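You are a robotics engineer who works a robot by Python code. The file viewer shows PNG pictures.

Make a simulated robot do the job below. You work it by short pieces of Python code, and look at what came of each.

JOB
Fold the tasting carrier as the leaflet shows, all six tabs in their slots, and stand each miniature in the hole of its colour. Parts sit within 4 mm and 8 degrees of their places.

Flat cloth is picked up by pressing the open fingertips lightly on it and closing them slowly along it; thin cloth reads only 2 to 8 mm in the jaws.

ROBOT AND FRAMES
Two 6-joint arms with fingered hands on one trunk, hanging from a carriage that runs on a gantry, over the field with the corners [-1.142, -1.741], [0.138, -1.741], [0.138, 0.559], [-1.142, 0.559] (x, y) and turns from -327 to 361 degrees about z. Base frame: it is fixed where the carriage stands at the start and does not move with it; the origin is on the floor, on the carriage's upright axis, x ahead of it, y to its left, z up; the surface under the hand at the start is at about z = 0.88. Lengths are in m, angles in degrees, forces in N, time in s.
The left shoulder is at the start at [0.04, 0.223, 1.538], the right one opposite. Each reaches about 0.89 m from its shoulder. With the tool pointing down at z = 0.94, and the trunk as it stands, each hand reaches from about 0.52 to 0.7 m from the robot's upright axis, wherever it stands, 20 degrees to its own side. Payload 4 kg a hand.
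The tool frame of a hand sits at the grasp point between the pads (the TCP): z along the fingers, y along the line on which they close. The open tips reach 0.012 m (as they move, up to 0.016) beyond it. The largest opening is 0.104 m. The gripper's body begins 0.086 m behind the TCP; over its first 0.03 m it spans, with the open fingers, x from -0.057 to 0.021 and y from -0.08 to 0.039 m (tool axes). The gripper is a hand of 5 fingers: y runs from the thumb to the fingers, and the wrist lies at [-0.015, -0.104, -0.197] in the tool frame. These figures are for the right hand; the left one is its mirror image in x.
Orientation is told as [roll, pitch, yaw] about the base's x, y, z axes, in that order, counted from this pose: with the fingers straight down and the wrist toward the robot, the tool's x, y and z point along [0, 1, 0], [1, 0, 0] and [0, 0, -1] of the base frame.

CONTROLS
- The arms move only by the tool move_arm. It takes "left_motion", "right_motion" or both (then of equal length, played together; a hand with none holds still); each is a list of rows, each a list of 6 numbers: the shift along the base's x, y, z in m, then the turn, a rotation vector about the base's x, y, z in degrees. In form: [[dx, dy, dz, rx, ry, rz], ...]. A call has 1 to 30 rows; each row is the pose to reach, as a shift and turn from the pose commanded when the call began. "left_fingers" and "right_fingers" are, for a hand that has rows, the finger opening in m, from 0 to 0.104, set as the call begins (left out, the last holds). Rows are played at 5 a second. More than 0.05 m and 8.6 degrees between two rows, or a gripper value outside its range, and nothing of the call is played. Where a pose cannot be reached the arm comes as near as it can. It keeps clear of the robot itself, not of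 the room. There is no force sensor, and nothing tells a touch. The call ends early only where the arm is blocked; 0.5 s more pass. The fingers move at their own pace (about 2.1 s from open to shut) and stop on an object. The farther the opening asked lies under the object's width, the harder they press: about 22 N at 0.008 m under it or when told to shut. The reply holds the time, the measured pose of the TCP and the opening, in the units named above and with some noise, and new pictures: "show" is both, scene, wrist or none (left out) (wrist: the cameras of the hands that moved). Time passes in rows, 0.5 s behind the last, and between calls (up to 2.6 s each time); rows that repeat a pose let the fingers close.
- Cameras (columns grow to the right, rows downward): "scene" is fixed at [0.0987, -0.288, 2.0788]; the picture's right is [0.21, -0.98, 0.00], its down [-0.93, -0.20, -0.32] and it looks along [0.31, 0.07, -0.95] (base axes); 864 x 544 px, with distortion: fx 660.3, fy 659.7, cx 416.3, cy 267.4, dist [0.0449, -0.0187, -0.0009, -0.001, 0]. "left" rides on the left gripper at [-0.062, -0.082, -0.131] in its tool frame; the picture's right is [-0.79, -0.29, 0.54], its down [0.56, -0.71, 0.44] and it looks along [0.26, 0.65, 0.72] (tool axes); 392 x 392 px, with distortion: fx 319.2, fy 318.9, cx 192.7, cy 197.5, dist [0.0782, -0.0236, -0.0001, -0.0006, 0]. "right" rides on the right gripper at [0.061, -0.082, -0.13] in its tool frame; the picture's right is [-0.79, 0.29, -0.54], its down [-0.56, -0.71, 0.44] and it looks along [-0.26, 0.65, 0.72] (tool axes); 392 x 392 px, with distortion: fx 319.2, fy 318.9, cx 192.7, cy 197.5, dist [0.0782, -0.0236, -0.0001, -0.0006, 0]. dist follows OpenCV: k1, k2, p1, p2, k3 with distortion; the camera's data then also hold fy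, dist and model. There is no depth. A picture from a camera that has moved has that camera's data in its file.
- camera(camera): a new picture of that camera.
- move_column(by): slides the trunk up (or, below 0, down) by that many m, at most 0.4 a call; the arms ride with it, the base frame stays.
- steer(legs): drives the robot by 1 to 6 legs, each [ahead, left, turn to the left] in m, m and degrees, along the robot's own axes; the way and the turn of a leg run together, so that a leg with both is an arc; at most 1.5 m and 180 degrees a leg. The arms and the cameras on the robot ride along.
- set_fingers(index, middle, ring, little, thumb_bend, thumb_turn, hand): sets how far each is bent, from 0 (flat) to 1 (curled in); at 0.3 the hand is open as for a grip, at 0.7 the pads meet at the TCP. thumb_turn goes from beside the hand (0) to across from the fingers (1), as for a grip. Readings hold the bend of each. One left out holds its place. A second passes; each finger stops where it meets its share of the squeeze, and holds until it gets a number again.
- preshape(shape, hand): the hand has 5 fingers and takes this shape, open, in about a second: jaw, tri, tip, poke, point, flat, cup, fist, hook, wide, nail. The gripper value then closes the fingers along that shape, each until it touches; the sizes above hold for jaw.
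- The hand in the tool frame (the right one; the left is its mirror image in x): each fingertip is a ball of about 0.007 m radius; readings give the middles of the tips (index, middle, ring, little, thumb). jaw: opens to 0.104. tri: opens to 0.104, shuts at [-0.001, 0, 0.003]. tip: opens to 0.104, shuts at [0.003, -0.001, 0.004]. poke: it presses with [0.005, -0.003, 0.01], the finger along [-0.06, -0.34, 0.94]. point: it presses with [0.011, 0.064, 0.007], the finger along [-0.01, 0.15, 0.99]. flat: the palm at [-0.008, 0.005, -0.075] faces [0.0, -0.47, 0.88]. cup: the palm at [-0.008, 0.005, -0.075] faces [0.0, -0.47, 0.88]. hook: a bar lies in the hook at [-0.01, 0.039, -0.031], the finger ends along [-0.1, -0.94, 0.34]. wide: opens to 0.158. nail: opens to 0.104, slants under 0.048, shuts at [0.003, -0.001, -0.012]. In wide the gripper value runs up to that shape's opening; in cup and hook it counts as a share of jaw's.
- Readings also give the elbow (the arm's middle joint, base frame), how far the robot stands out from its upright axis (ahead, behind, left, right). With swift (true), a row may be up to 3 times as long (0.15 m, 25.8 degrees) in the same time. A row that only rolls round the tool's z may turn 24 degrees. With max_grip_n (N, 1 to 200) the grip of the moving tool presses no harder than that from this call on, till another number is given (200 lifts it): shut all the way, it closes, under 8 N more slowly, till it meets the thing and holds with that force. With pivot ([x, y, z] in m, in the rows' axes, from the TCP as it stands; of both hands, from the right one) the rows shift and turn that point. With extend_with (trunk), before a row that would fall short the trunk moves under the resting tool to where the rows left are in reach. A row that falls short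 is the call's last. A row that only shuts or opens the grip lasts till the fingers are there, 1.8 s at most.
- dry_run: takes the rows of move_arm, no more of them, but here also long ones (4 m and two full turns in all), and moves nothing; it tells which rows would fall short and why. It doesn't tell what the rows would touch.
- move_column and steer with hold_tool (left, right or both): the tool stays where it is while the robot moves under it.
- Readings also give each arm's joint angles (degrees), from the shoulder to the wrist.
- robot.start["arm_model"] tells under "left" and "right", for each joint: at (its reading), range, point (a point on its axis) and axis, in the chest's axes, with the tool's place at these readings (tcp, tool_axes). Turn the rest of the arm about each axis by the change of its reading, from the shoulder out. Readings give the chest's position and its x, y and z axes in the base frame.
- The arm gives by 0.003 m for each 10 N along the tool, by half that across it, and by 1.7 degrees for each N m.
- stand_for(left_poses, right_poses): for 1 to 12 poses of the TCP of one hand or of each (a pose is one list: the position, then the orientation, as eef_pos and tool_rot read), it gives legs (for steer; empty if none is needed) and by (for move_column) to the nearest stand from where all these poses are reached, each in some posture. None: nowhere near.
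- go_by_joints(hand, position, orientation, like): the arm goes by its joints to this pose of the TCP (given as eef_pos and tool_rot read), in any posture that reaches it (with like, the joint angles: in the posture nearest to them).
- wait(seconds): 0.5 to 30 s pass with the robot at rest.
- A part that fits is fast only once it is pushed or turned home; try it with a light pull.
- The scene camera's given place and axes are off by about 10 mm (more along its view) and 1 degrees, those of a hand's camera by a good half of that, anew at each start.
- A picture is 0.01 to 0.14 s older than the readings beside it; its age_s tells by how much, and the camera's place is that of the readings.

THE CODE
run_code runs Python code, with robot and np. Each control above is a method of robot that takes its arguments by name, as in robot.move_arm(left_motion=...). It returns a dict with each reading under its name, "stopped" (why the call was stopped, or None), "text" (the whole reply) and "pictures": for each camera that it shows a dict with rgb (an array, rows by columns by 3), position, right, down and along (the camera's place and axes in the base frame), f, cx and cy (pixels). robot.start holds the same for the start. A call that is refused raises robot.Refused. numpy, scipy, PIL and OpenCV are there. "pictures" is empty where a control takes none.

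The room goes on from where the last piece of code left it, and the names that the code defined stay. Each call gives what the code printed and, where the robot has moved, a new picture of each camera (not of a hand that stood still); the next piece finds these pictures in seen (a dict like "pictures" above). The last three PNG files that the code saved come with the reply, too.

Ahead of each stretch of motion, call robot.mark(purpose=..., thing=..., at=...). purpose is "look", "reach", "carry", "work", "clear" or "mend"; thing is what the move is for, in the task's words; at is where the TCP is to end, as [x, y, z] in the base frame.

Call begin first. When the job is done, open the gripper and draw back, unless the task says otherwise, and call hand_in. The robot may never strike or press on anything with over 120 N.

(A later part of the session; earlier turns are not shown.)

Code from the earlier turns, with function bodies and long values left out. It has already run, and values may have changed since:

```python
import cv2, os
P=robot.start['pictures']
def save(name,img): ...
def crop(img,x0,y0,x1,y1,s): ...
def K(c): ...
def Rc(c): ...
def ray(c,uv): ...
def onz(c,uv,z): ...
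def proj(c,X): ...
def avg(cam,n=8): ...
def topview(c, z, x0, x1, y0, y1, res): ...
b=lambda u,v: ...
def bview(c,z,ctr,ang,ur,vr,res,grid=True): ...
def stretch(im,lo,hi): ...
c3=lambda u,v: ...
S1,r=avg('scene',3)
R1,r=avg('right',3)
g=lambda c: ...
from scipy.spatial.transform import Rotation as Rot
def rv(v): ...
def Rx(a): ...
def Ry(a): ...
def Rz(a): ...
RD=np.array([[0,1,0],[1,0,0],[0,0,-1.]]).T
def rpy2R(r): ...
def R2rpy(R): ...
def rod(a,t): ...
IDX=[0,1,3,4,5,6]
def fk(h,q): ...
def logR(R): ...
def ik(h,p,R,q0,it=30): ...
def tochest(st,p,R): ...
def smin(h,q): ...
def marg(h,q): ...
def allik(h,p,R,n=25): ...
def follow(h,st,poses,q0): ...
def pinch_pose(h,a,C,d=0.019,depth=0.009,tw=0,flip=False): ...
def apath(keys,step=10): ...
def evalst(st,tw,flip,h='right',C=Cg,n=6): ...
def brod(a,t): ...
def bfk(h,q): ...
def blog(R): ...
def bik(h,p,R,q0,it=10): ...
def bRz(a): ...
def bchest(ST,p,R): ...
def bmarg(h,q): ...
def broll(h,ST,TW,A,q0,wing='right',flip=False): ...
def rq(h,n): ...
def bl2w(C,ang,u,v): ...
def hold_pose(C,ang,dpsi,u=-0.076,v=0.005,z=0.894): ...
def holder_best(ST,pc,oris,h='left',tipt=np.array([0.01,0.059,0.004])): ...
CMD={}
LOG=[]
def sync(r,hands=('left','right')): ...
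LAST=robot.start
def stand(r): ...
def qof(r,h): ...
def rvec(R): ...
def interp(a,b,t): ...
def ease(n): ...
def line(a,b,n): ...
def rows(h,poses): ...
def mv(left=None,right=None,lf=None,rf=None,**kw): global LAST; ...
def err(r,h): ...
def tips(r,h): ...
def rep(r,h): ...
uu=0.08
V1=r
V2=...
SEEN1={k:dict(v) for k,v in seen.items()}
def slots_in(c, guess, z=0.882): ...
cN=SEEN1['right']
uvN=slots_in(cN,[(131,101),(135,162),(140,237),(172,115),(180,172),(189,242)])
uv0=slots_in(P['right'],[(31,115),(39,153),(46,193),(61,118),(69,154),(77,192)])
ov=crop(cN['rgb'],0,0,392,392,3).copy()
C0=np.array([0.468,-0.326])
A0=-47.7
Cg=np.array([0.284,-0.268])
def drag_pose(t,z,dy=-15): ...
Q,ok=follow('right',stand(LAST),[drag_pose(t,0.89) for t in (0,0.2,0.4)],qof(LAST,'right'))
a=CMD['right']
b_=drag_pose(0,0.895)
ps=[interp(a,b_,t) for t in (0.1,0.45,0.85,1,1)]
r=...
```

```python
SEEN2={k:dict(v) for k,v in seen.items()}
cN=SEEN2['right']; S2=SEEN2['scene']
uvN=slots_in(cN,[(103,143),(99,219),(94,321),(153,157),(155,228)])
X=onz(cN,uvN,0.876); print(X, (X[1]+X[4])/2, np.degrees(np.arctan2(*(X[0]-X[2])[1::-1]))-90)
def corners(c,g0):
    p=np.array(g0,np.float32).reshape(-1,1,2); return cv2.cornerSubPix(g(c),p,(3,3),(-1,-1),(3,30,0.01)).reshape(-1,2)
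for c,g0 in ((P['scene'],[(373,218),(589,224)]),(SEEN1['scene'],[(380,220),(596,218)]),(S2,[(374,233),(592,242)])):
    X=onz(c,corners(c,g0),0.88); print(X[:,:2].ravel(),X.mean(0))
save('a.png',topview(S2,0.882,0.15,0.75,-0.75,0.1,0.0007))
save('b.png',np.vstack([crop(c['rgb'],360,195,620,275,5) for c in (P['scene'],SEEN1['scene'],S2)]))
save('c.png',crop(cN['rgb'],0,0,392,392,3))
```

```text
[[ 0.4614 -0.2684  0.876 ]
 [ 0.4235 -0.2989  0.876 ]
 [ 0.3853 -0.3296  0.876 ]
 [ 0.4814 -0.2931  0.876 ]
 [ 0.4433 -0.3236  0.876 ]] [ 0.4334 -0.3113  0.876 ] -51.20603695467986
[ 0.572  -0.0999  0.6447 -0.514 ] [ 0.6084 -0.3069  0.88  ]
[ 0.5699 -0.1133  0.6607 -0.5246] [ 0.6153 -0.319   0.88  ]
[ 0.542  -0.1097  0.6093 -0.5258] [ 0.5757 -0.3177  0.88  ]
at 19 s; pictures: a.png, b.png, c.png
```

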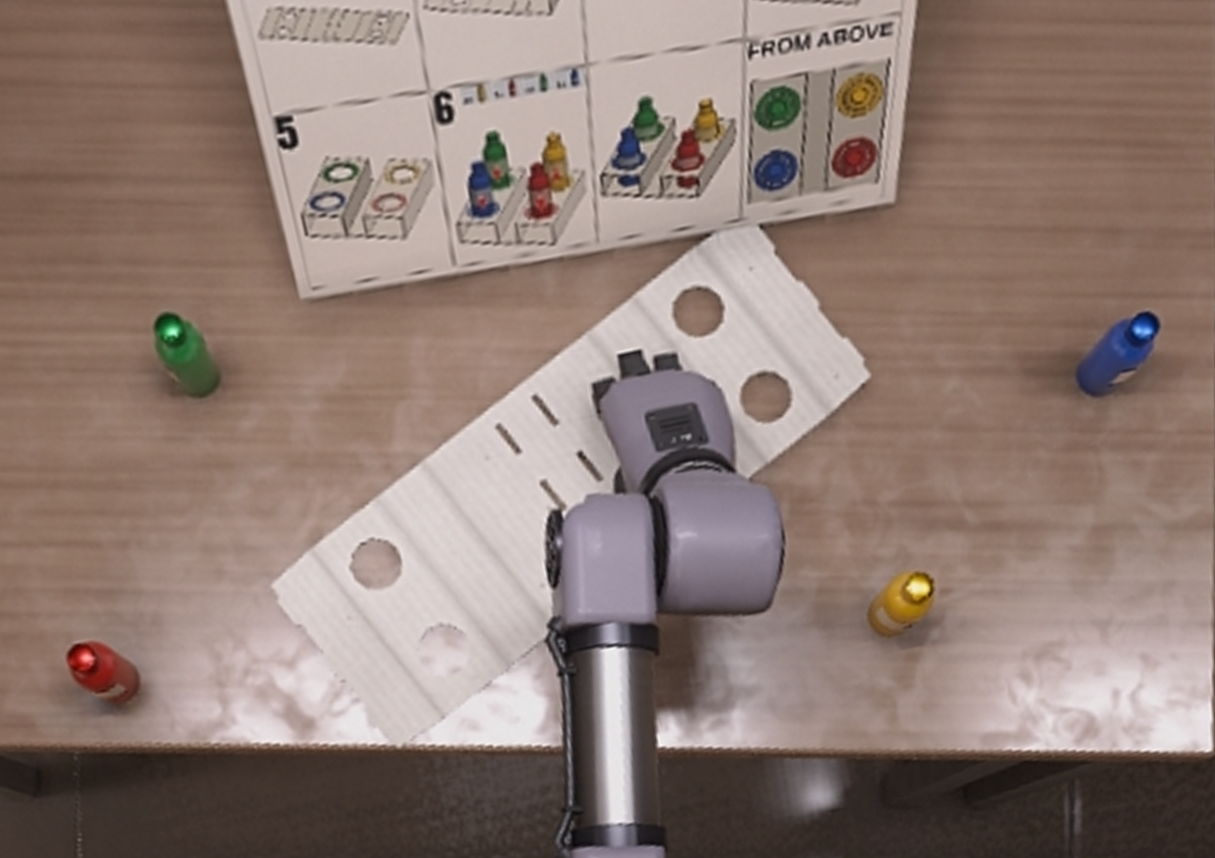

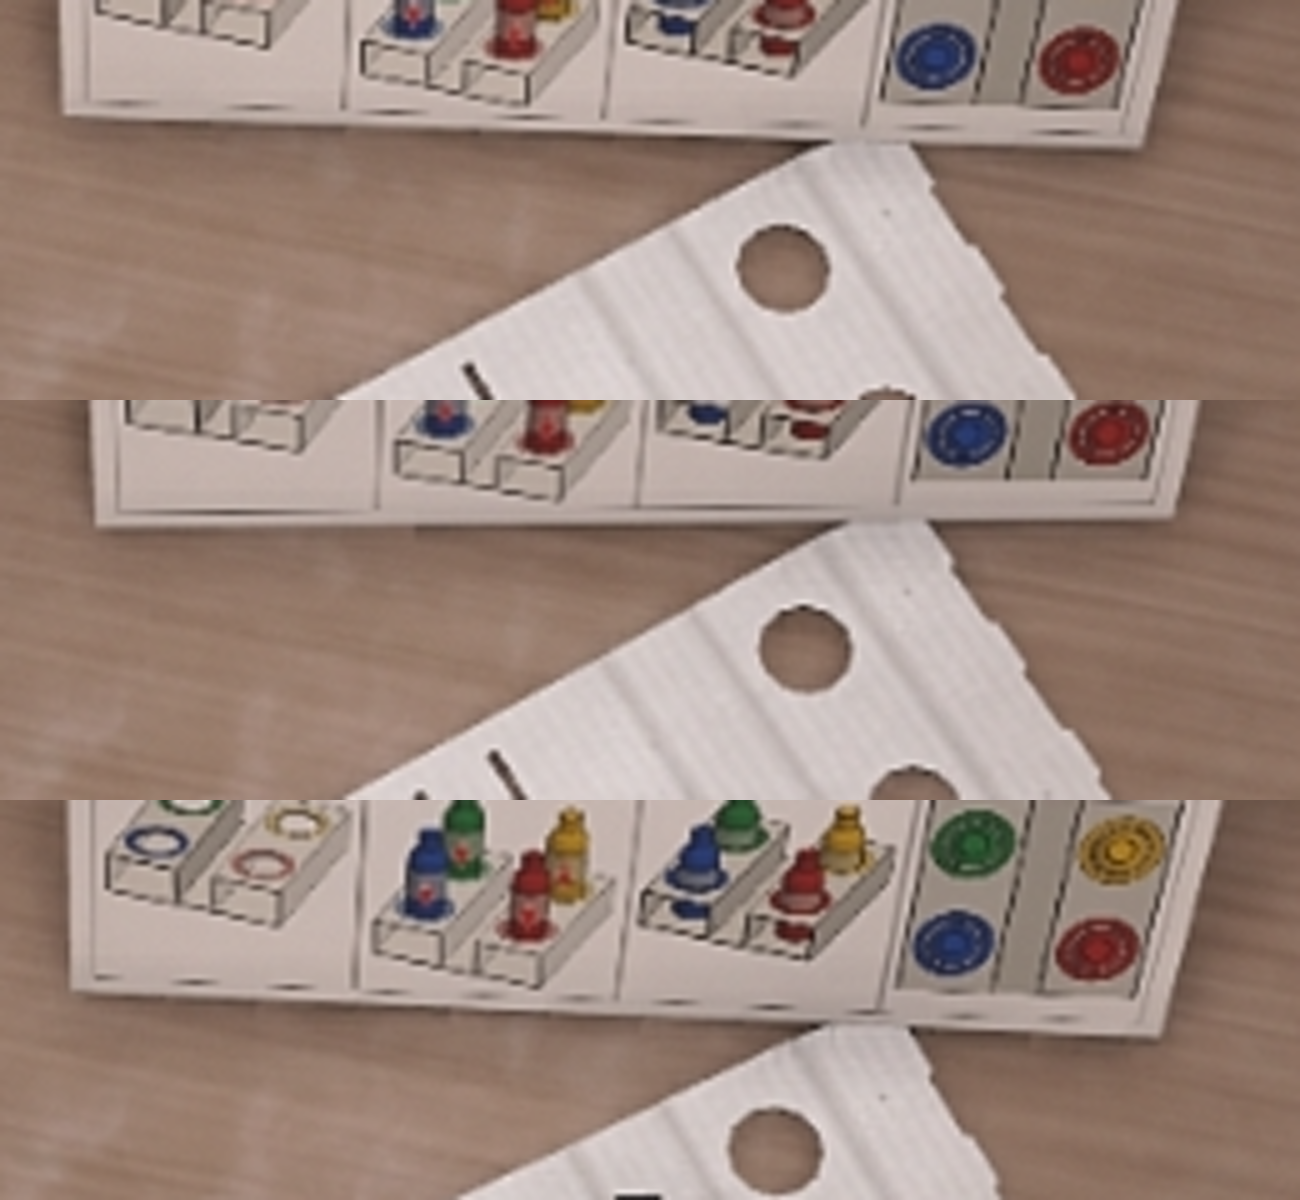

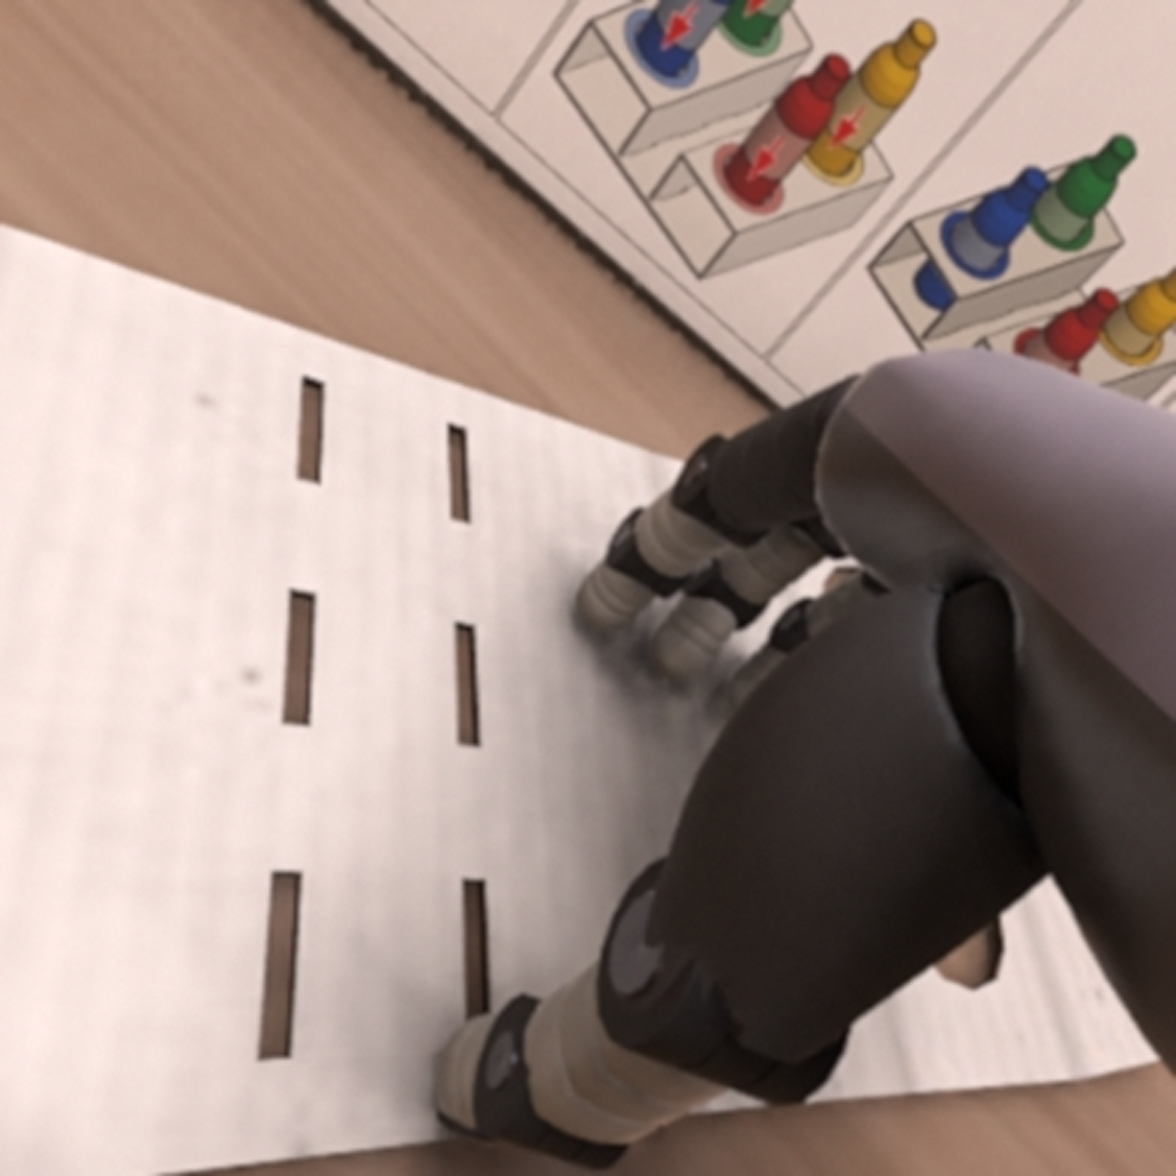

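```python
from scipy.optimize import least_squares
CAL={'scene':np.zeros(6),'right':np.zeros(6),'left':np.zeros(6)}
def cal(c,name,x=None):
    x=CAL[name] if x is None else x
    R=Rc(c); R=Rot.from_matrix(R).as_matrix(); d=dict(c); d['position']=np.array(c['position'])+R.T@x[:3]; R2=rv(x[3:])@R
    d['right'],d['down'],d['along']=R2; return d
GEO=dict(su=0.0162,sv=0.0497,hu=0.1415,hv=0.0378)
def feat_uv(name,G=None):
    G=G or GEO; k,su_,sv_=name
    return (su_*G['su'],sv_*G['sv']) if k=='s' else (su_*G['hu'],sv_*G['hv'])
SL=[('s',a,b) for a in (-1,1) for b in (1,0,-1)]; HO=[('h',a,b) for a in (-1,1) for b in (1,-1)]
def detect(c,C,ang,names,z=0.883):
    out={}; res=0.0003
    for nm in names:
        u,v=feat_uv(nm); ctr=bl2w(C,ang,u,v); hw=(0.011,0.021) if nm[0]=='s' else (0.026,0.026)
        for it in range(2):
            im=bview(c,z,ctr,ang,(-hw[0],hw[0]+1e-6),(-hw[1]-1e-6,hw[1]),res,False).astype(float)
            gi=im[...,2]; wh=np.percentile(gi,85); lo=np.percentile(gi,4 if nm[0]=='s' else 25); m=(gi<wh-0.4*(wh-lo)).astype(np.uint8)
            n,lab,stt,cen=cv2.connectedComponentsWithStats(m); i=1+np.argmax(stt[1:,4]); 
            ctr=bl2w(ctr,ang,cen[i,0]*res-hw[0],hw[1]-cen[i,1]*res)
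        out[nm]=(proj(c,np.r_[ctr,z])[0],(stt[i,2]*res*1000,stt[i,3]*res*1000))
    return out
views=[('scene',P['scene'],0,(0.4439,-0.303),-49.2,SL+HO[:1]+HO[2:]),('right',P['right'],0,(0.4563,-0.3211),-48.7,SL+HO[2:]),
 ('scene',S1,1,(0.4487,-0.3085),-48.4,SL+HO[:1]+HO[2:]),('right',R1,1,(0.461,-0.3266),-47.8,SL+HO[2:]),
 ('scene',SEEN1['scene'],2,(0.4504,-0.3123),-48,SL[:5]+HO[:1]+HO[2:]),('right',SEEN1['right'],2,(0.467,-0.326),-47.7,SL),
 ('scene',S2,3,(0.414,-0.298),-51.7,[SL[0],SL[1],SL[3]]+HO[:1]+HO[2:]),('right',SEEN2['right'],3,(0.4275,-0.312),-51.2,SL[:5]),
 ('right',V2['pictures']['right'],4,(0.464,-0.329),-47.5,[SL[0],SL[3],SL[4]])]
OBS=[]
for nm,c,k,C,ang,fs in views:
    d=detect(c,C,ang,fs); print(nm,k,[tuple(np.round(v[1],1).tolist()) for v in d.values()])
    OBS.append((nm,c,k,{f:v[0] for f,v in d.items()}))
rS=LOG[6]
TIPOBS=[('right',SEEN1['right'],tips(rS,'right')[[0,1,4]],np.array([(603,610),(680,652),(492,1060)])/3-.33)]
def run_ba(OBS,poses0,TIPOBS,extra=None,verbose=True):
    nP=len(poses0)
    def unpack(x): return dict(scene=x[:6],right=x[6:12],left=x[12:18]),dict(zip(GEO,x[18:22])),x[22],x[23:23+3*nP].reshape(-1,3)
    def f(x):
        cl,G,z,ps=unpack(x); r=[cl['scene']/[.008,.008,.014,.7,.7,.7],cl['right']/[.004,.004,.007,.4,.4,.4],cl['left']/[.004,.004,.007,.4,.4,.4],[(z-0.8825)/0.0015]]
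        for nm,c,k,d in OBS:
            X=np.array([np.r_[bl2w(ps[k],ps[k][2],*feat_uv(f_,G)),z] for f_ in d])
            r.append(((proj(cal(c,nm,cl[nm]),X)-np.array(list(d.values())))/(0.25 if nm=='scene' else 0.7)).ravel())
        for nm,c,X,uv in TIPOBS: r.append(((proj(cal(c,nm,cl[nm]),X)-uv)/4).ravel())
        if extra: r+=extra(cl,G,z,ps)
        return np.concatenate(r)
    x0=np.r_[CAL['scene'],CAL['right'],CAL['left'],list(GEO.values()),0.8825,np.ravel(poses0)]
    s=least_squares(f,x0,x_scale='jac',loss='soft_l1'); cl,G,z,ps=unpack(s.x)
    sd=np.sqrt(np.diag(np.linalg.inv(s.jac.T@s.jac)))
    if verbose: print('rms',np.sqrt(np.mean(s.fun**2)),'max',np.abs(s.fun).max()); print(cl,G,z); print(ps); print('sd',sd[:23],sd[-3:])
    return cl,G,z,ps
poses0=[(0.4563,-0.3211,-48.7),(0.461,-0.3266,-47.8),(0.467,-0.326,-47.7),(0.4275,-0.312,-51.2),(0.464,-0.329,-47.5)]
o1=run_ba(OBS,poses0,[]); o2=run_ba(OBS,poses0,TIPOBS)
```

```text
scene 0 [(5.7, 26.7), (5.7, 26.4), (6.0, 27.3), (5.7, 26.7), (5.7, 26.4), (5.7, 26.7), (36.9, 37.8), (36.9, 37.2), (36.9, 37.2)]
right 0 [(4.8, 25.5), (4.8, 25.2), (4.8, 24.9), (4.8, 25.2), (4.8, 25.5), (4.8, 25.5), (35.7, 36.0), (36.0, 35.7)]
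scene 1 [(6.0, 27.0), (6.0, 27.0), (6.0, 26.7), (5.4, 26.7), (5.4, 27.0), (5.7, 26.7), (36.9, 37.2), (36.9, 37.2), (37.2, 37.2)]
right 1 [(4.8, 25.5), (4.8, 25.2), (4.8, 25.2), (5.1, 25.2), (4.8, 25.5), (5.1, 25.5), (35.4, 35.7), (35.7, 35.7)]
scene 2 [(5.4, 26.7), (5.7, 26.7), (22.2, 42.3), (5.7, 26.7), (5.7, 27.0), (37.5, 37.2), (37.5, 37.2), (37.2, 37.5)]
right 2 [(4.5, 24.3), (4.8, 24.3), (4.8, 24.3), (4.8, 24.3), (5.1, 24.9), (5.1, 24.6)]
scene 3 [(5.7, 26.4), (22.2, 42.0), (6.0, 27.0), (37.2, 37.5), (37.2, 36.9), (37.8, 36.9)]
right 3 [(4.8, 24.0), (4.8, 24.0), (4.8, 24.3), (4.8, 24.3), (4.8, 24.0)]
right 4 [(22.2, 42.3), (4.8, 24.6), (4.5, 24.6)]
rms 5.993940811455144 max 54.59025196631503
{'scene': array([-0.0016, -0.0064,  0.0037, -0.6344, -0.0816,  1.1195]), 'right': array([-0.0032, -0.0112, -0.0091, -0.9356,  0.7661,  0.0325]), 'left': array([-0., -0., -0.,  0., -0.,  0.])} {'su': np.float64(0.016424043621793588), 'sv': np.float64(0.05066144559788261), 'hu': np.float64(0.14375067287736076), 'hv': np.float64(0.03848676393091097)} 0.8821715382931467
[[  0.4665  -0.2997 -47.9903]
 [  0.4721  -0.3047 -47.4456]
 [  0.4748  -0.3096 -46.7405]
 [  0.4353  -0.2969 -50.7233]
 [  0.4626  -0.3187 -21.9723]]
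sd [0.0067 0.0082 0.0089 0.3737 0.3587 0.4847 0.0039 0.0063 0.0045 0.3671 0.3785 0.3506 0.004  0.004  0.007  0.4    0.4    0.4    0.0002 0.0004 0.0011 0.0003
 0.0015] [0.0053 0.0066 0.8143]
rms 5.870832711405589 max 54.30319355924807
{'scene': array([-0.0015, -0.0028, -0.0002, -0.4278, -0.3662,  0.787 ]), 'right': array([-0.0028, -0.0021, -0.0137, -0.736 ,  0.2519, -0.1823]), 'left': array([ 0., -0., -0.,  0.,  0.,  0.])} {'su': np.float64(0.016449598975931505), 'sv': np.float64(0.05064330193563057), 'hu': np.float64(0.14396410248220537), 'hv': np.float64(0.0385117378632036)} 0.8822455659607414
[[  0.4589  -0.3075 -48.3781]
 [  0.4645  -0.3126 -47.8336]
 [  0.4672  -0.3175 -47.1226]
 [  0.4277  -0.3045 -51.1358]
 [  0.4582  -0.3282 -22.58  ]]
sd [0.0066 0.0065 0.008  0.3026 0.308  0.4235 0.0014 0.0016 0.0025 0.2552 0.1575 0.3327 0.004  0.004  0.007  0.4    0.4    0.4    0.0001 0.0004 0.0009 0.0003
 0.0014] [0.0019 0.0016 0.7108]
at 19 s; pictures: none, as the robot has not moved
```

```python
def good(d): return {f:v[0] for f,v in d.items() if (f[0]=='s' and v[1][0]<7.5 and 22<v[1][1]<29) or (f[0]=='h' and 32<min(v[1]) and max(v[1])<40)}
OBS=[]
for nm,c,k,C,ang,fs in views[:-1]: OBS.append((nm,c,k,good(detect(c,C,ang,fs))))
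poses0=poses0[:4]
o1=run_ba(OBS,poses0,[]); o2=run_ba(OBS,poses0,TIPOBS)
CAL.update(o2[0]); GEO.update(o2[1]); ZB=o2[2]; BP=o2[3][3]
Sc=cal(S2,'scene')
LB=onz(Sc,corners(S2,[(374,233),(592,242)]),0.882); print('leaflet bottom',LB,np.linalg.norm(LB[0]-LB[1]))
for z in (1.1,1.13,1.16):
    LT=onz(Sc,corners(S2,[(372,87),(630,97)]),z); print(z,LT.ravel(),np.linalg.norm(LT[0]-LT[1]))
print('far hole',bl2w(BP,BP[2],GEO['hu'],GEO['hv']),'near',bl2w(BP,BP[2],GEO['hu'],-GEO['hv']))
print('table',onz(Sc,[(69,335),(183,49),(719,153),(695,472)],0.88))
print('leaflet edge by hand cam',onz(cal(SEEN2['right'],'right'),[(110,1),(259,135)],0.882))
```

```text
rms 0.8220233940820416 max 2.6062293773552727
{'scene': array([ 0.0002, -0.005 ,  0.0027, -0.5702, -0.0825,  1.1838]), 'right': array([-0.0034, -0.0085, -0.0097, -0.9357,  0.5876,  0.1235]), 'left': array([-0.,  0., -0.,  0., -0., -0.])} {'su': np.float64(0.016408988276858123), 'sv': np.float64(0.050530149739225), 'hu': np.float64(0.14379043875316808), 'hv': np.float64(0.03842889528211927)} 0.8821753840820165
[[  0.4641  -0.3021 -47.9335]
 [  0.4698  -0.3071 -47.3895]
 [  0.4726  -0.3117 -46.7383]
 [  0.4333  -0.299  -50.7508]]
sd [0.0066 0.0077 0.0087 0.3577 0.3514 0.4977 0.004  0.0059 0.0044 0.3775 0.3553 0.3652 0.004  0.004  0.007  0.4    0.4    0.4    0.0002 0.0004 0.001  0.0003
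 0.0015] [0.0059 0.0057 0.5582]
rms 0.839853617919484 max 3.2558126835745127
{'scene': array([ 0.0003, -0.0025, -0.0004, -0.4104, -0.2962,  0.9294]), 'right': array([-0.003 , -0.0017, -0.0132, -0.7798,  0.2003, -0.0404]), 'left': array([-0.,  0., -0., -0.,  0.,  0.])} {'su': np.float64(0.016431034046647332), 'sv': np.float64(0.050524538458543135), 'hu': np.float64(0.14396924223077112), 'hv': np.float64(0.038451430374863406)} 0.8823051622301076
[[  0.4584  -0.308  -48.2298]
 [  0.464   -0.313  -47.686 ]
 [  0.4669  -0.3178 -47.029 ]
 [  0.4275  -0.3048 -51.062 ]]
sd [0.0065 0.0064 0.008  0.3001 0.301  0.4057 0.0014 0.0016 0.0024 0.2479 0.1535 0.3111 0.004  0.004  0.007  0.4    0.4    0.4    0.0001 0.0004 0.0009 0.0003
 0.0014] [0.0018 0.0015 0.4482]
leaflet bottom [[ 0.5533 -0.1131  0.882 ]
 [ 0.6283 -0.5296  0.882 ]] 0.4232636977903034
1.1 [ 0.7323 -0.0768  1.1     0.8109 -0.5128  1.1   ] 0.44303781300301687
1.13 [ 0.713  -0.0832  1.13    0.7891 -0.5059  1.13  ] 0.42947536356103755
1.16 [ 0.6937 -0.0897  1.16    0.7674 -0.499   1.16  ] 0.41591291411905823
far hole [ 0.5479 -0.3926] near [ 0.4881 -0.4409]
table [[ 0.2332  0.3787  0.88  ]
 [ 0.8706  0.3823  0.88  ]
 [ 0.879  -0.7554  0.88  ]
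 [ 0.2448 -0.762   0.88  ]]
leaflet edge by hand cam [[ 0.5672 -0.1714  0.882 ]
 [ 0.5953 -0.3337  0.882 ]]
at 19 s; pictures: none, as the robot has not moved
```

```python
nL=np.array([0.984,0.177]); HF=bl2w(BP,BP[2],GEO['hu'],GEO['hv'])
Rp=Rz(10)@Ry(-6)@RD
def thumb_at(xy,z,tt,R): return np.r_[xy,z]-R@np.array(tt),R
tgt=thumb_at(HF-0.004*nL,0.896,[0,-0.024,0.0045],Rp); tgt=(tgt[0]-[0.001,0,0.0025],Rp)
a=CMD['right']; ps=[interp(a,tgt,t) for t in (0.0,0.12,0.35,0.62,0.85,0.97,1)]
for p,z in zip(ps,(0.897,0.904,0.908,0.908,0.905,tgt[0][2]+0.002,tgt[0][2])): p[0][2]=z
Q,ok=follow('right',stand(LAST),ps,qof(LAST,'right')); print(ok,Q[-1].round(),tgt[0]); assert ok
robot.mark(purpose='mend',thing='leaflet',at=list(map(float,tgt[0])))
r=mv(right=ps,rf=0.03); rep(r,'right'); print(r['right_fingertips'],tips(r,'right'),HF)
```

```text
True [ 14.  17.  71.  32. -45. -22.] [ 0.566  -0.3892  0.9005]
t 21.1 right [0.5672, -0.3907, 0.9003] [0.3, -6.0, 9.8] err [ 1.2 -1.5 -0.2  0.3  0.1 -0.2] open 0.0738 q [14.6, 17.8, 0.0, 70.3, 32.9, -45.0, -22.6] tipz [0.9019 0.9009 0.9047 0.9157 0.8925]
[[0.0097, 0.0439, 0.0031], [-0.0096, 0.0452, 0.0041], [-0.0301, 0.045, 0.0001], [-0.0519, 0.0411, -0.0114], [-0.0004, -0.0443, 0.0032]] [[ 0.6089 -0.3736  0.9019]
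 [ 0.6136 -0.3924  0.9009]
 [ 0.6165 -0.4127  0.9047]
 [ 0.6152 -0.4351  0.9157]
 [ 0.5242 -0.3985  0.8925]] [ 0.5479 -0.3926]
at 21 s; pictures: scene, right
```

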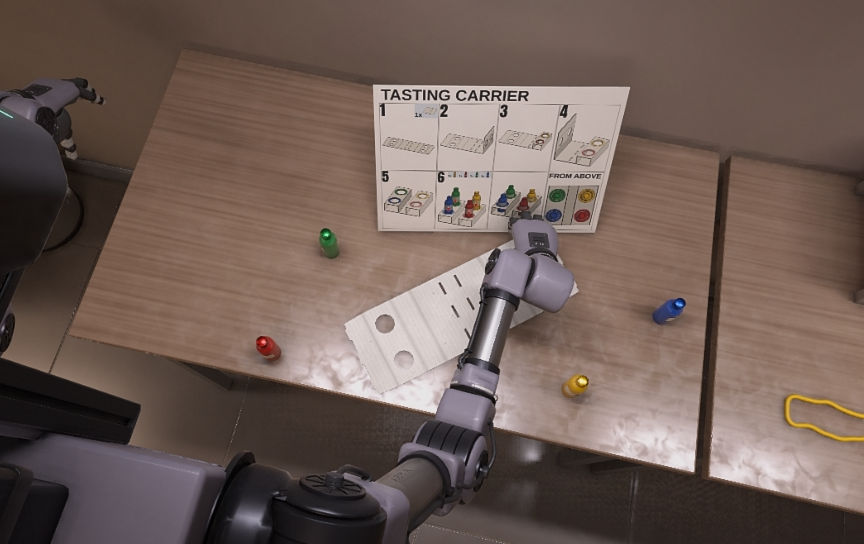

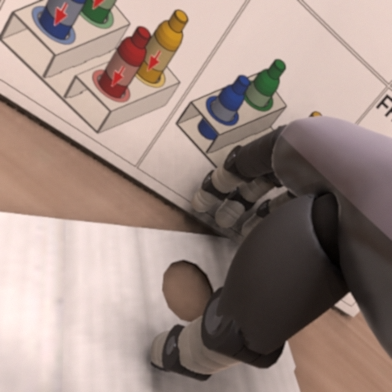

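```python
SEEN3={k:dict(v) for k,v in seen.items()}; r3=LAST
print(r3['text'])
cN=cal(SEEN3['right'],'right'); Sc=cal(SEEN3['scene'],'scene')
def fitpose(c,d,g0,z=None):
    z=z or ZB
    X=onz(c,np.array(list(d.values())),z)[:,:2]
    s=least_squares(lambda x:(np.array([bl2w(x,x[2],*feat_uv(f)) for f in d])-X).ravel()*1000,g0,x_scale=[.001,.001,.3]); return s.x,np.abs(s.fun).max()
d=good(detect(Sc,(0.441,-0.309),-48.5,SL[:5]+HO[:2])); BP,e=fitpose(Sc,d,(0.441,-0.309,-48.5)); print(len(d),BP,e)
HF=bl2w(BP,BP[2],GEO['hu'],GEO['hv']); print('far hole',HF)
rim=onz(cN,[(163,282),(166,268),(178,261),(193,263),(205,273),(212,290),(168,304),(180,317),(192,322)],ZB)[:,:2]
s=least_squares(lambda x:np.linalg.norm(rim-x[:2],axis=1)-x[2],[*HF,0.017]); print(s.x)
LB=onz(Sc,corners(SEEN3['scene'],[(378,231),(596,232)]),0.882); print(LB)
print('leaflet edge by hand cam',onz(cN,[(1,93),(196,217)],0.882))
save('a.png',crop(cN['rgb'],0,0,392,392,3))
```

```text
time: 21.1
left_eef_pos: [0.593, 0.4249, 1.0042]
left_tool_rot: [-0.1, 0.0, 0.0]
left_opening: 0.1034
left_shape: jaw
left_bend: [0.3, 0.3, 0.3, 0.3, 0.3, 0.98]
left_fingertips: [[-0.0112, 0.0585, 0.0033], [0.0108, 0.0586, 0.0039], [0.0312, 0.0584, 0.0006], [0.0551, 0.0549, -0.0182], [0.0003, -0.058, 0.0021]]
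left_joint angles: [21.2, 20.8, 0.0, 78.7, 22.4, -63.7, -4.5]
left_elbow: [0.1835, 0.3424, 1.1764]
right_eef_pos: [0.5672, -0.3907, 0.9003]
right_tool_rot: [0.3, -6.0, 9.8]
right_opening: 0.0738
right_shape: jaw
right_bend: [0.42, 0.41, 0.41, 0.43, 0.42, 0.99]
right_fingertips: [[0.0097, 0.0439, 0.0031], [-0.0096, 0.0452, 0.0041], [-0.0301, 0.045, 0.0001], [-0.0519, 0.0411, -0.0114], [-0.0004, -0.0443, 0.0032]]
right_joint angles: [14.6, 17.8, 0.0, 70.3, 32.9, -45.0, -22.6]
right_elbow: [0.1512, -0.3281, 1.1551]
right joints allow a turn about the tool's z of: [120.0, -50.0]
trunk travel left (down, up): [-0.638, 0.162]
robot x, y, heading: [-0.0006, -0.0024, 0.1]
stands out: [0.668, 0.094, 0.487, 0.474]
chest position: [-0.0009, -0.0002, 1.4653]
chest axes: [[1.0, 0.0001, -0.0001], [-0.0001, 1.0, 0.0001], [0.0001, -0.0001, 1.0]]
6 [  0.4441  -0.3117 -50.1762] 1.1875358465609498
far hole [ 0.5658 -0.3976]
[ 0.5648 -0.398   0.0177]
[[ 0.559  -0.1197  0.882 ]
 [ 0.6496 -0.5322  0.882 ]]
leaflet edge by hand cam [[ 0.5863 -0.2451  0.882 ]
 [ 0.6156 -0.3794  0.882 ]]
at 21 s; pictures: a.png
```

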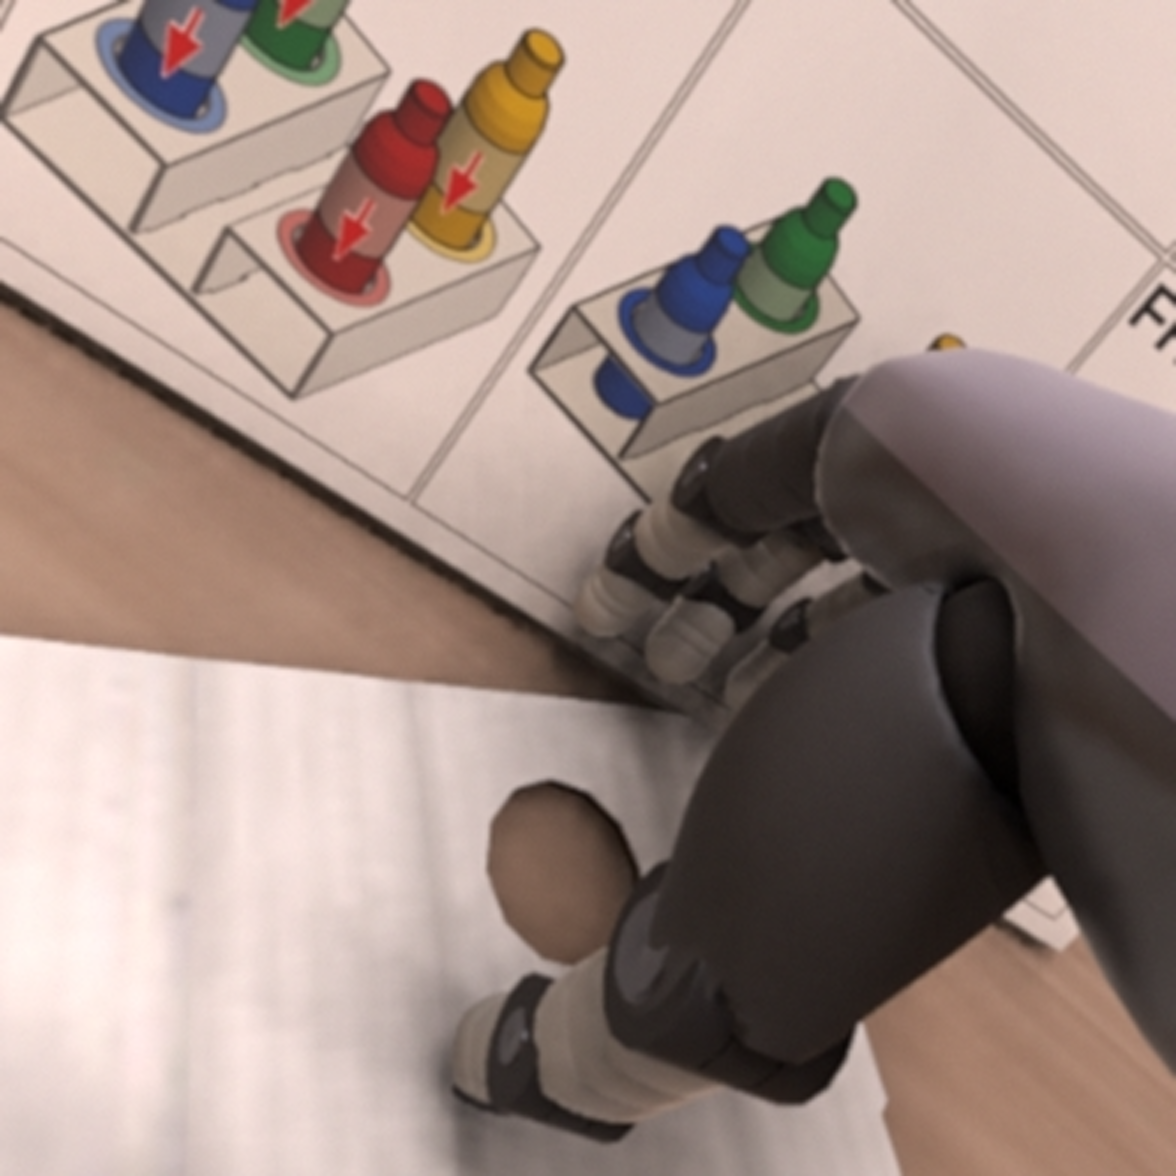

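```python
n3=np.array([0.977,0.214,0]); p0,R0_=CMD['right']
robot.mark(purpose='mend',thing='leaflet',at=list(map(float,p0+0.014*n3+[0,0,-0.007])))
r=mv(right=[(p0+[0,0,-0.0075],R0_)]); rep(r,'right'); print(r['right_fingertips'])
p0=CMD['right'][0]
r=mv(right=[(p0+n3*s,R0_) for s in (0.005,0.010,0.014,0.015)],rf=0.104); rep(r,'right'); print(r['right_fingertips'])
```

```text
t 21.8 right [0.5689, -0.3932, 0.901] [0.2, -6.0, 9.8] err [ 2.9 -4.   8.   0.2  0.  -0.2] open 0.0735 q [14.9, 17.5, 0.0, 69.6, 32.6, -44.7, -22.8] tipz [0.9025 0.9014 0.9055 0.9165 0.8933]
[[0.0097, 0.0439, 0.0031], [-0.0097, 0.0443, 0.0042], [-0.0301, 0.045, 0.0001], [-0.0519, 0.0411, -0.0114], [0.001, -0.0462, 0.0029]]
t 23.1 right [0.5804, -0.3859, 0.8962] [0.3, -5.9, 9.8] err [-0.3  0.1  3.2  0.3  0.1 -0.2] open 0.0949 q [17.6, 16.4, 0.0, 65.8, 32.4, -43.9, -24.2] tipz [0.8991 0.8997 0.9006 0.9198 0.8897]
[[0.0107, 0.0588, 0.0032], [-0.0099, 0.0652, 0.0032], [-0.0311, 0.059, 0.0015], [-0.0547, 0.0559, -0.0182], [-0.0006, -0.0626, 0.0001]]
at 23 s; pictures: scene, right
```

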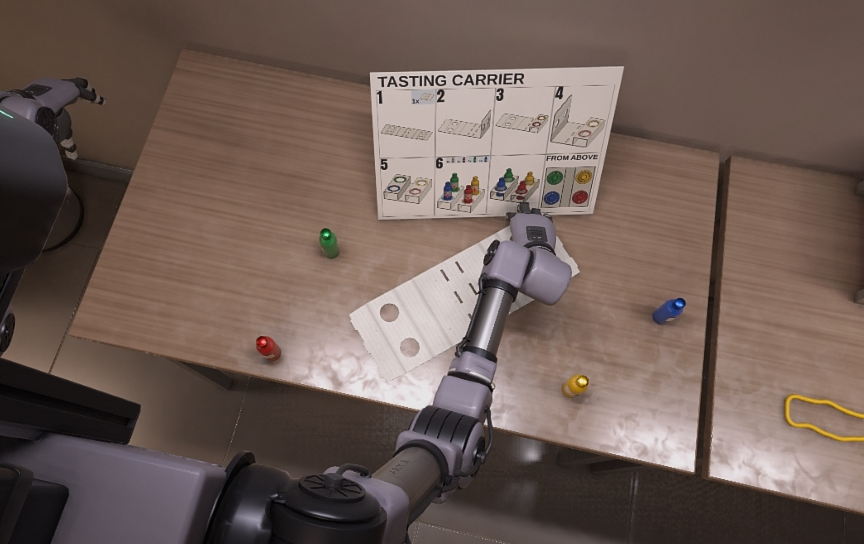

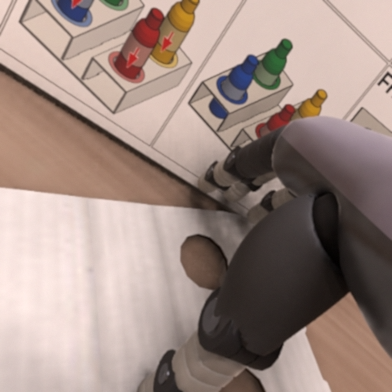

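```python
SEEN4={k:dict(v) for k,v in seen.items()}; r4=LAST
cN=cal(SEEN4['right'],'right'); Sc=cal(SEEN4['scene'],'scene')
d=good(detect(Sc,(0.466,-0.314),-48.5,SL[:4]+HO[:2])); BP,e=fitpose(Sc,d,(0.466,-0.314,-48.5)); print(len(d),BP,e)
HF=bl2w(BP,BP[2],GEO['hu'],GEO['hv']); print('far hole',HF,'corner',bl2w(BP,BP[2],0.211,0.072),bl2w(BP,BP[2],0.214,0.062),bl2w(BP,BP[2],0.172,0.075))
rim=onz(cN,[(180,253),(183,241),(195,234),(208,237),(220,247),(186,272),(197,285),(208,290)],ZB)[:,:2]
s=least_squares(lambda x:np.linalg.norm(rim-x[:2],axis=1)-x[2],[*HF,0.017]); print(s.x)
LB=onz(Sc,corners(SEEN4['scene'],[(378,219),(593,213)]),0.882); print(LB)
L0=onz(cal(P['scene'],'scene'),corners(P['scene'],[(373,218),(589,224)]),0.882); print('orig',L0)
t_=(LB[1]-LB[0])[:2]; t_/=np.linalg.norm(t_); nL=np.array([-t_[1],t_[0]]); print(nL)
for nm,p in (('hole',HF),('corner',bl2w(BP,BP[2],0.211,0.072))): print(nm,(p-LB[0,:2])@nL)
print([((t[:2]-LB[0,:2])@nL).round(4) for t in tips(r4,'right')])
save('a.png',crop(cN['rgb'],100,100,392,392,4)); save('b.png',crop(Sc['rgb'],440,170,620,320,7))
```

```text
5 [  0.4729  -0.3115 -47.4231] 0.5079632510328058
far hole [ 0.5986 -0.3915] corner [ 0.6687 -0.4181] [ 0.6634 -0.4271] [ 0.6445 -0.3874]
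[ 0.5988 -0.3934  0.0185]
[[ 0.5821 -0.1145  0.882 ]
 [ 0.6889 -0.5234  0.882 ]]
orig [[ 0.5834 -0.1028  0.882 ]
 [ 0.6638 -0.5173  0.882 ]]
[0.9675 0.2528]
hole -0.0540306222531224
corner 0.007011241458075711
[np.float64(-0.0108), np.float64(-0.0061), np.float64(-0.0142), np.float64(-0.0213), np.float64(-0.1323)]
at 23 s; pictures: a.png, b.png
```

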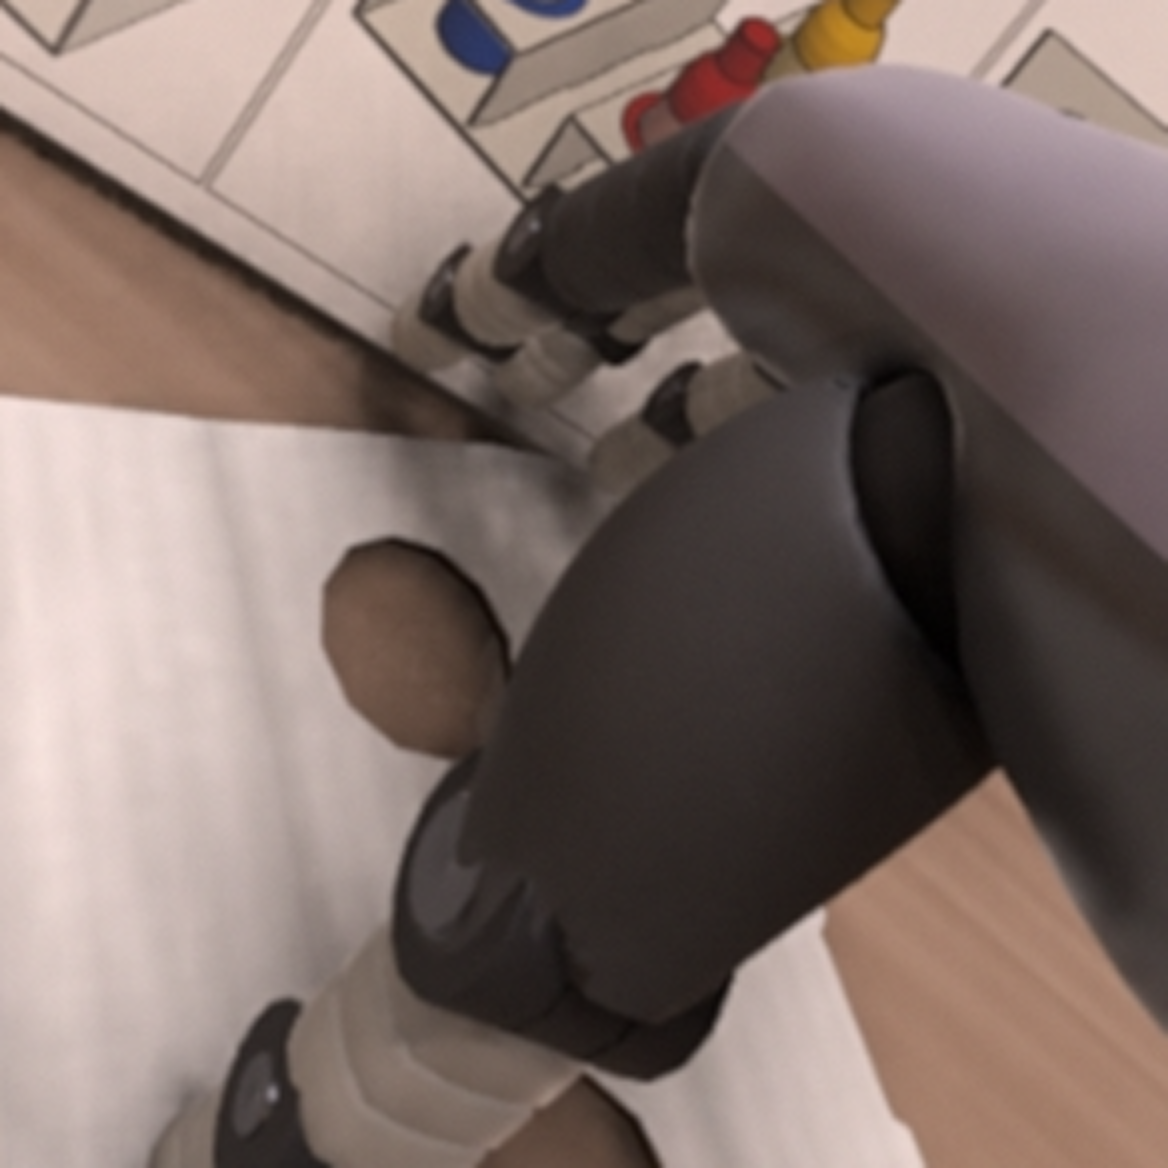

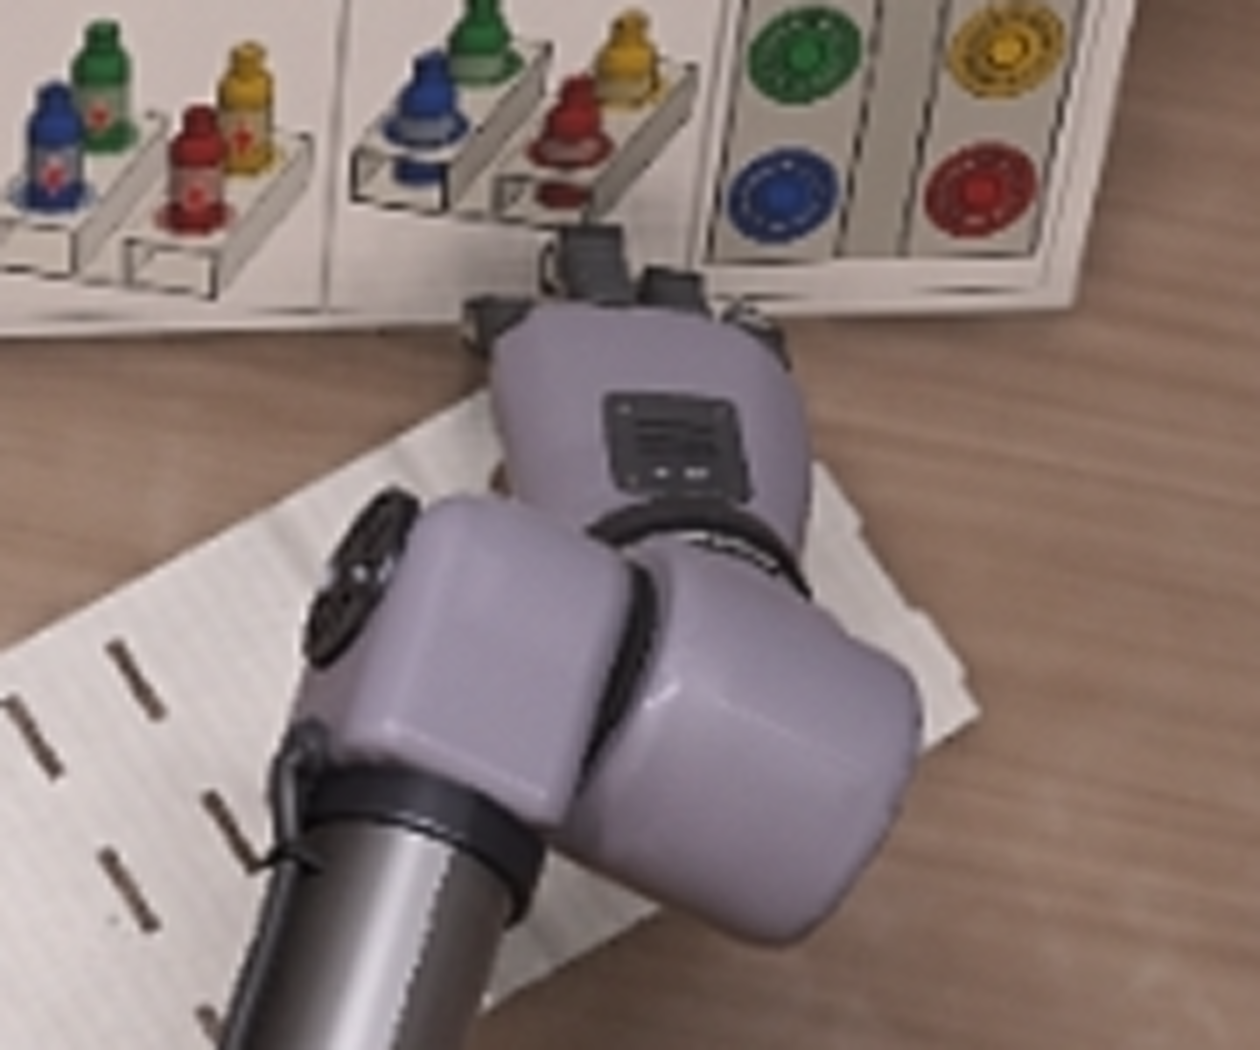

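```python
HF=np.array([0.5990,-0.3935]); n3=np.r_[nL,0]
Rp=Rz(13)@Ry(-7)@RD
p0,R0_=CMD['right']
tg=thumb_at(HF-0.003*nL,0.898,[0,-0.022,0.0045],Rp)
robot.mark(purpose='mend',thing='tasting carrier',at=list(map(float,tg[0])))
r=mv(right=[(p0+[0,0,0.011]-0.007*n3,R0_)]); rep(r,'right')
a=CMD['right']; ps=[interp(a,tg,t) for t in (0,0.03,0.12,0.28,0.48,0.7,0.9,1)]
r=mv(right=ps,rf=0.025); rep(r,'right'); print(r['right_fingertips']); T=tips(r,'right'); print(T[4],(T[:,:2]-LB[0,:2])@nL)
if r['right_opening']<0.032 and not r['stopped']:
    p0,R0_=CMD['right']; d=np.r_[HF-0.003*nL,0.8845]-T[4]
    r=mv(right=[(p0+d*0.7,R0_),(p0+d,R0_)],show='wrist'); rep(r,'right'); print(r['right_fingertips']); T=tips(r,'right'); print(T[4]); V5=r
    save('a.png',crop(r['pictures']['right']['rgb'],100,100,392,392,4))
```

```text
t 23.8 right [0.5743, -0.3871, 0.9054] [0.3, -6.0, 9.9] err [ 0.4  0.7  1.4  0.3  0.1 -0.1] open 0.0976 q [15.7, 17.2, 0.0, 69.8, 31.9, -45.6, -22.3] tipz [0.9081 0.9074 0.9099 0.9291 0.8959]
t 27.5 right [0.6163, -0.3898, 0.9077] [0.2, -6.9, 12.8] err [-0.5 -0.3  2.6  0.2  0.1 -0.2] open 0.0235 q [25.5, 16.5, 0.0, 56.5, 37.3, -43.6, -32.5] tipz [0.9061 0.9062 0.9092 0.9222 0.9021]
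[[0.0077, 0.0188, 0.0039], [-0.0096, 0.0186, 0.0037], [-0.0285, 0.02, 0.0008], [-0.0469, 0.0204, -0.0123], [-0.0004, -0.0207, 0.0031]]
[ 0.5967 -0.3946  0.9021] [-0.0171 -0.0179 -0.0175 -0.0192 -0.0567]
t 28.4 right [0.6201, -0.3912, 0.895] [0.0, -7.4, 12.7] err [ 3.9 -2.1  7.5  0.1 -0.4 -0.3] open 0.024 q [27.1, 16.1, 0.0, 51.7, 39.0, -40.8, -35.7] tipz [0.8936 0.8943 0.8968 0.9098 0.8894]
[[0.0077, 0.0188, 0.0039], [-0.0099, 0.0176, 0.003], [-0.0285, 0.02, 0.0008], [-0.0469, 0.0204, -0.0123], [0.0001, -0.0208, 0.0029]]
[ 0.6003 -0.3956  0.8894]
at 28 s; pictures: scene, right, a.png
```

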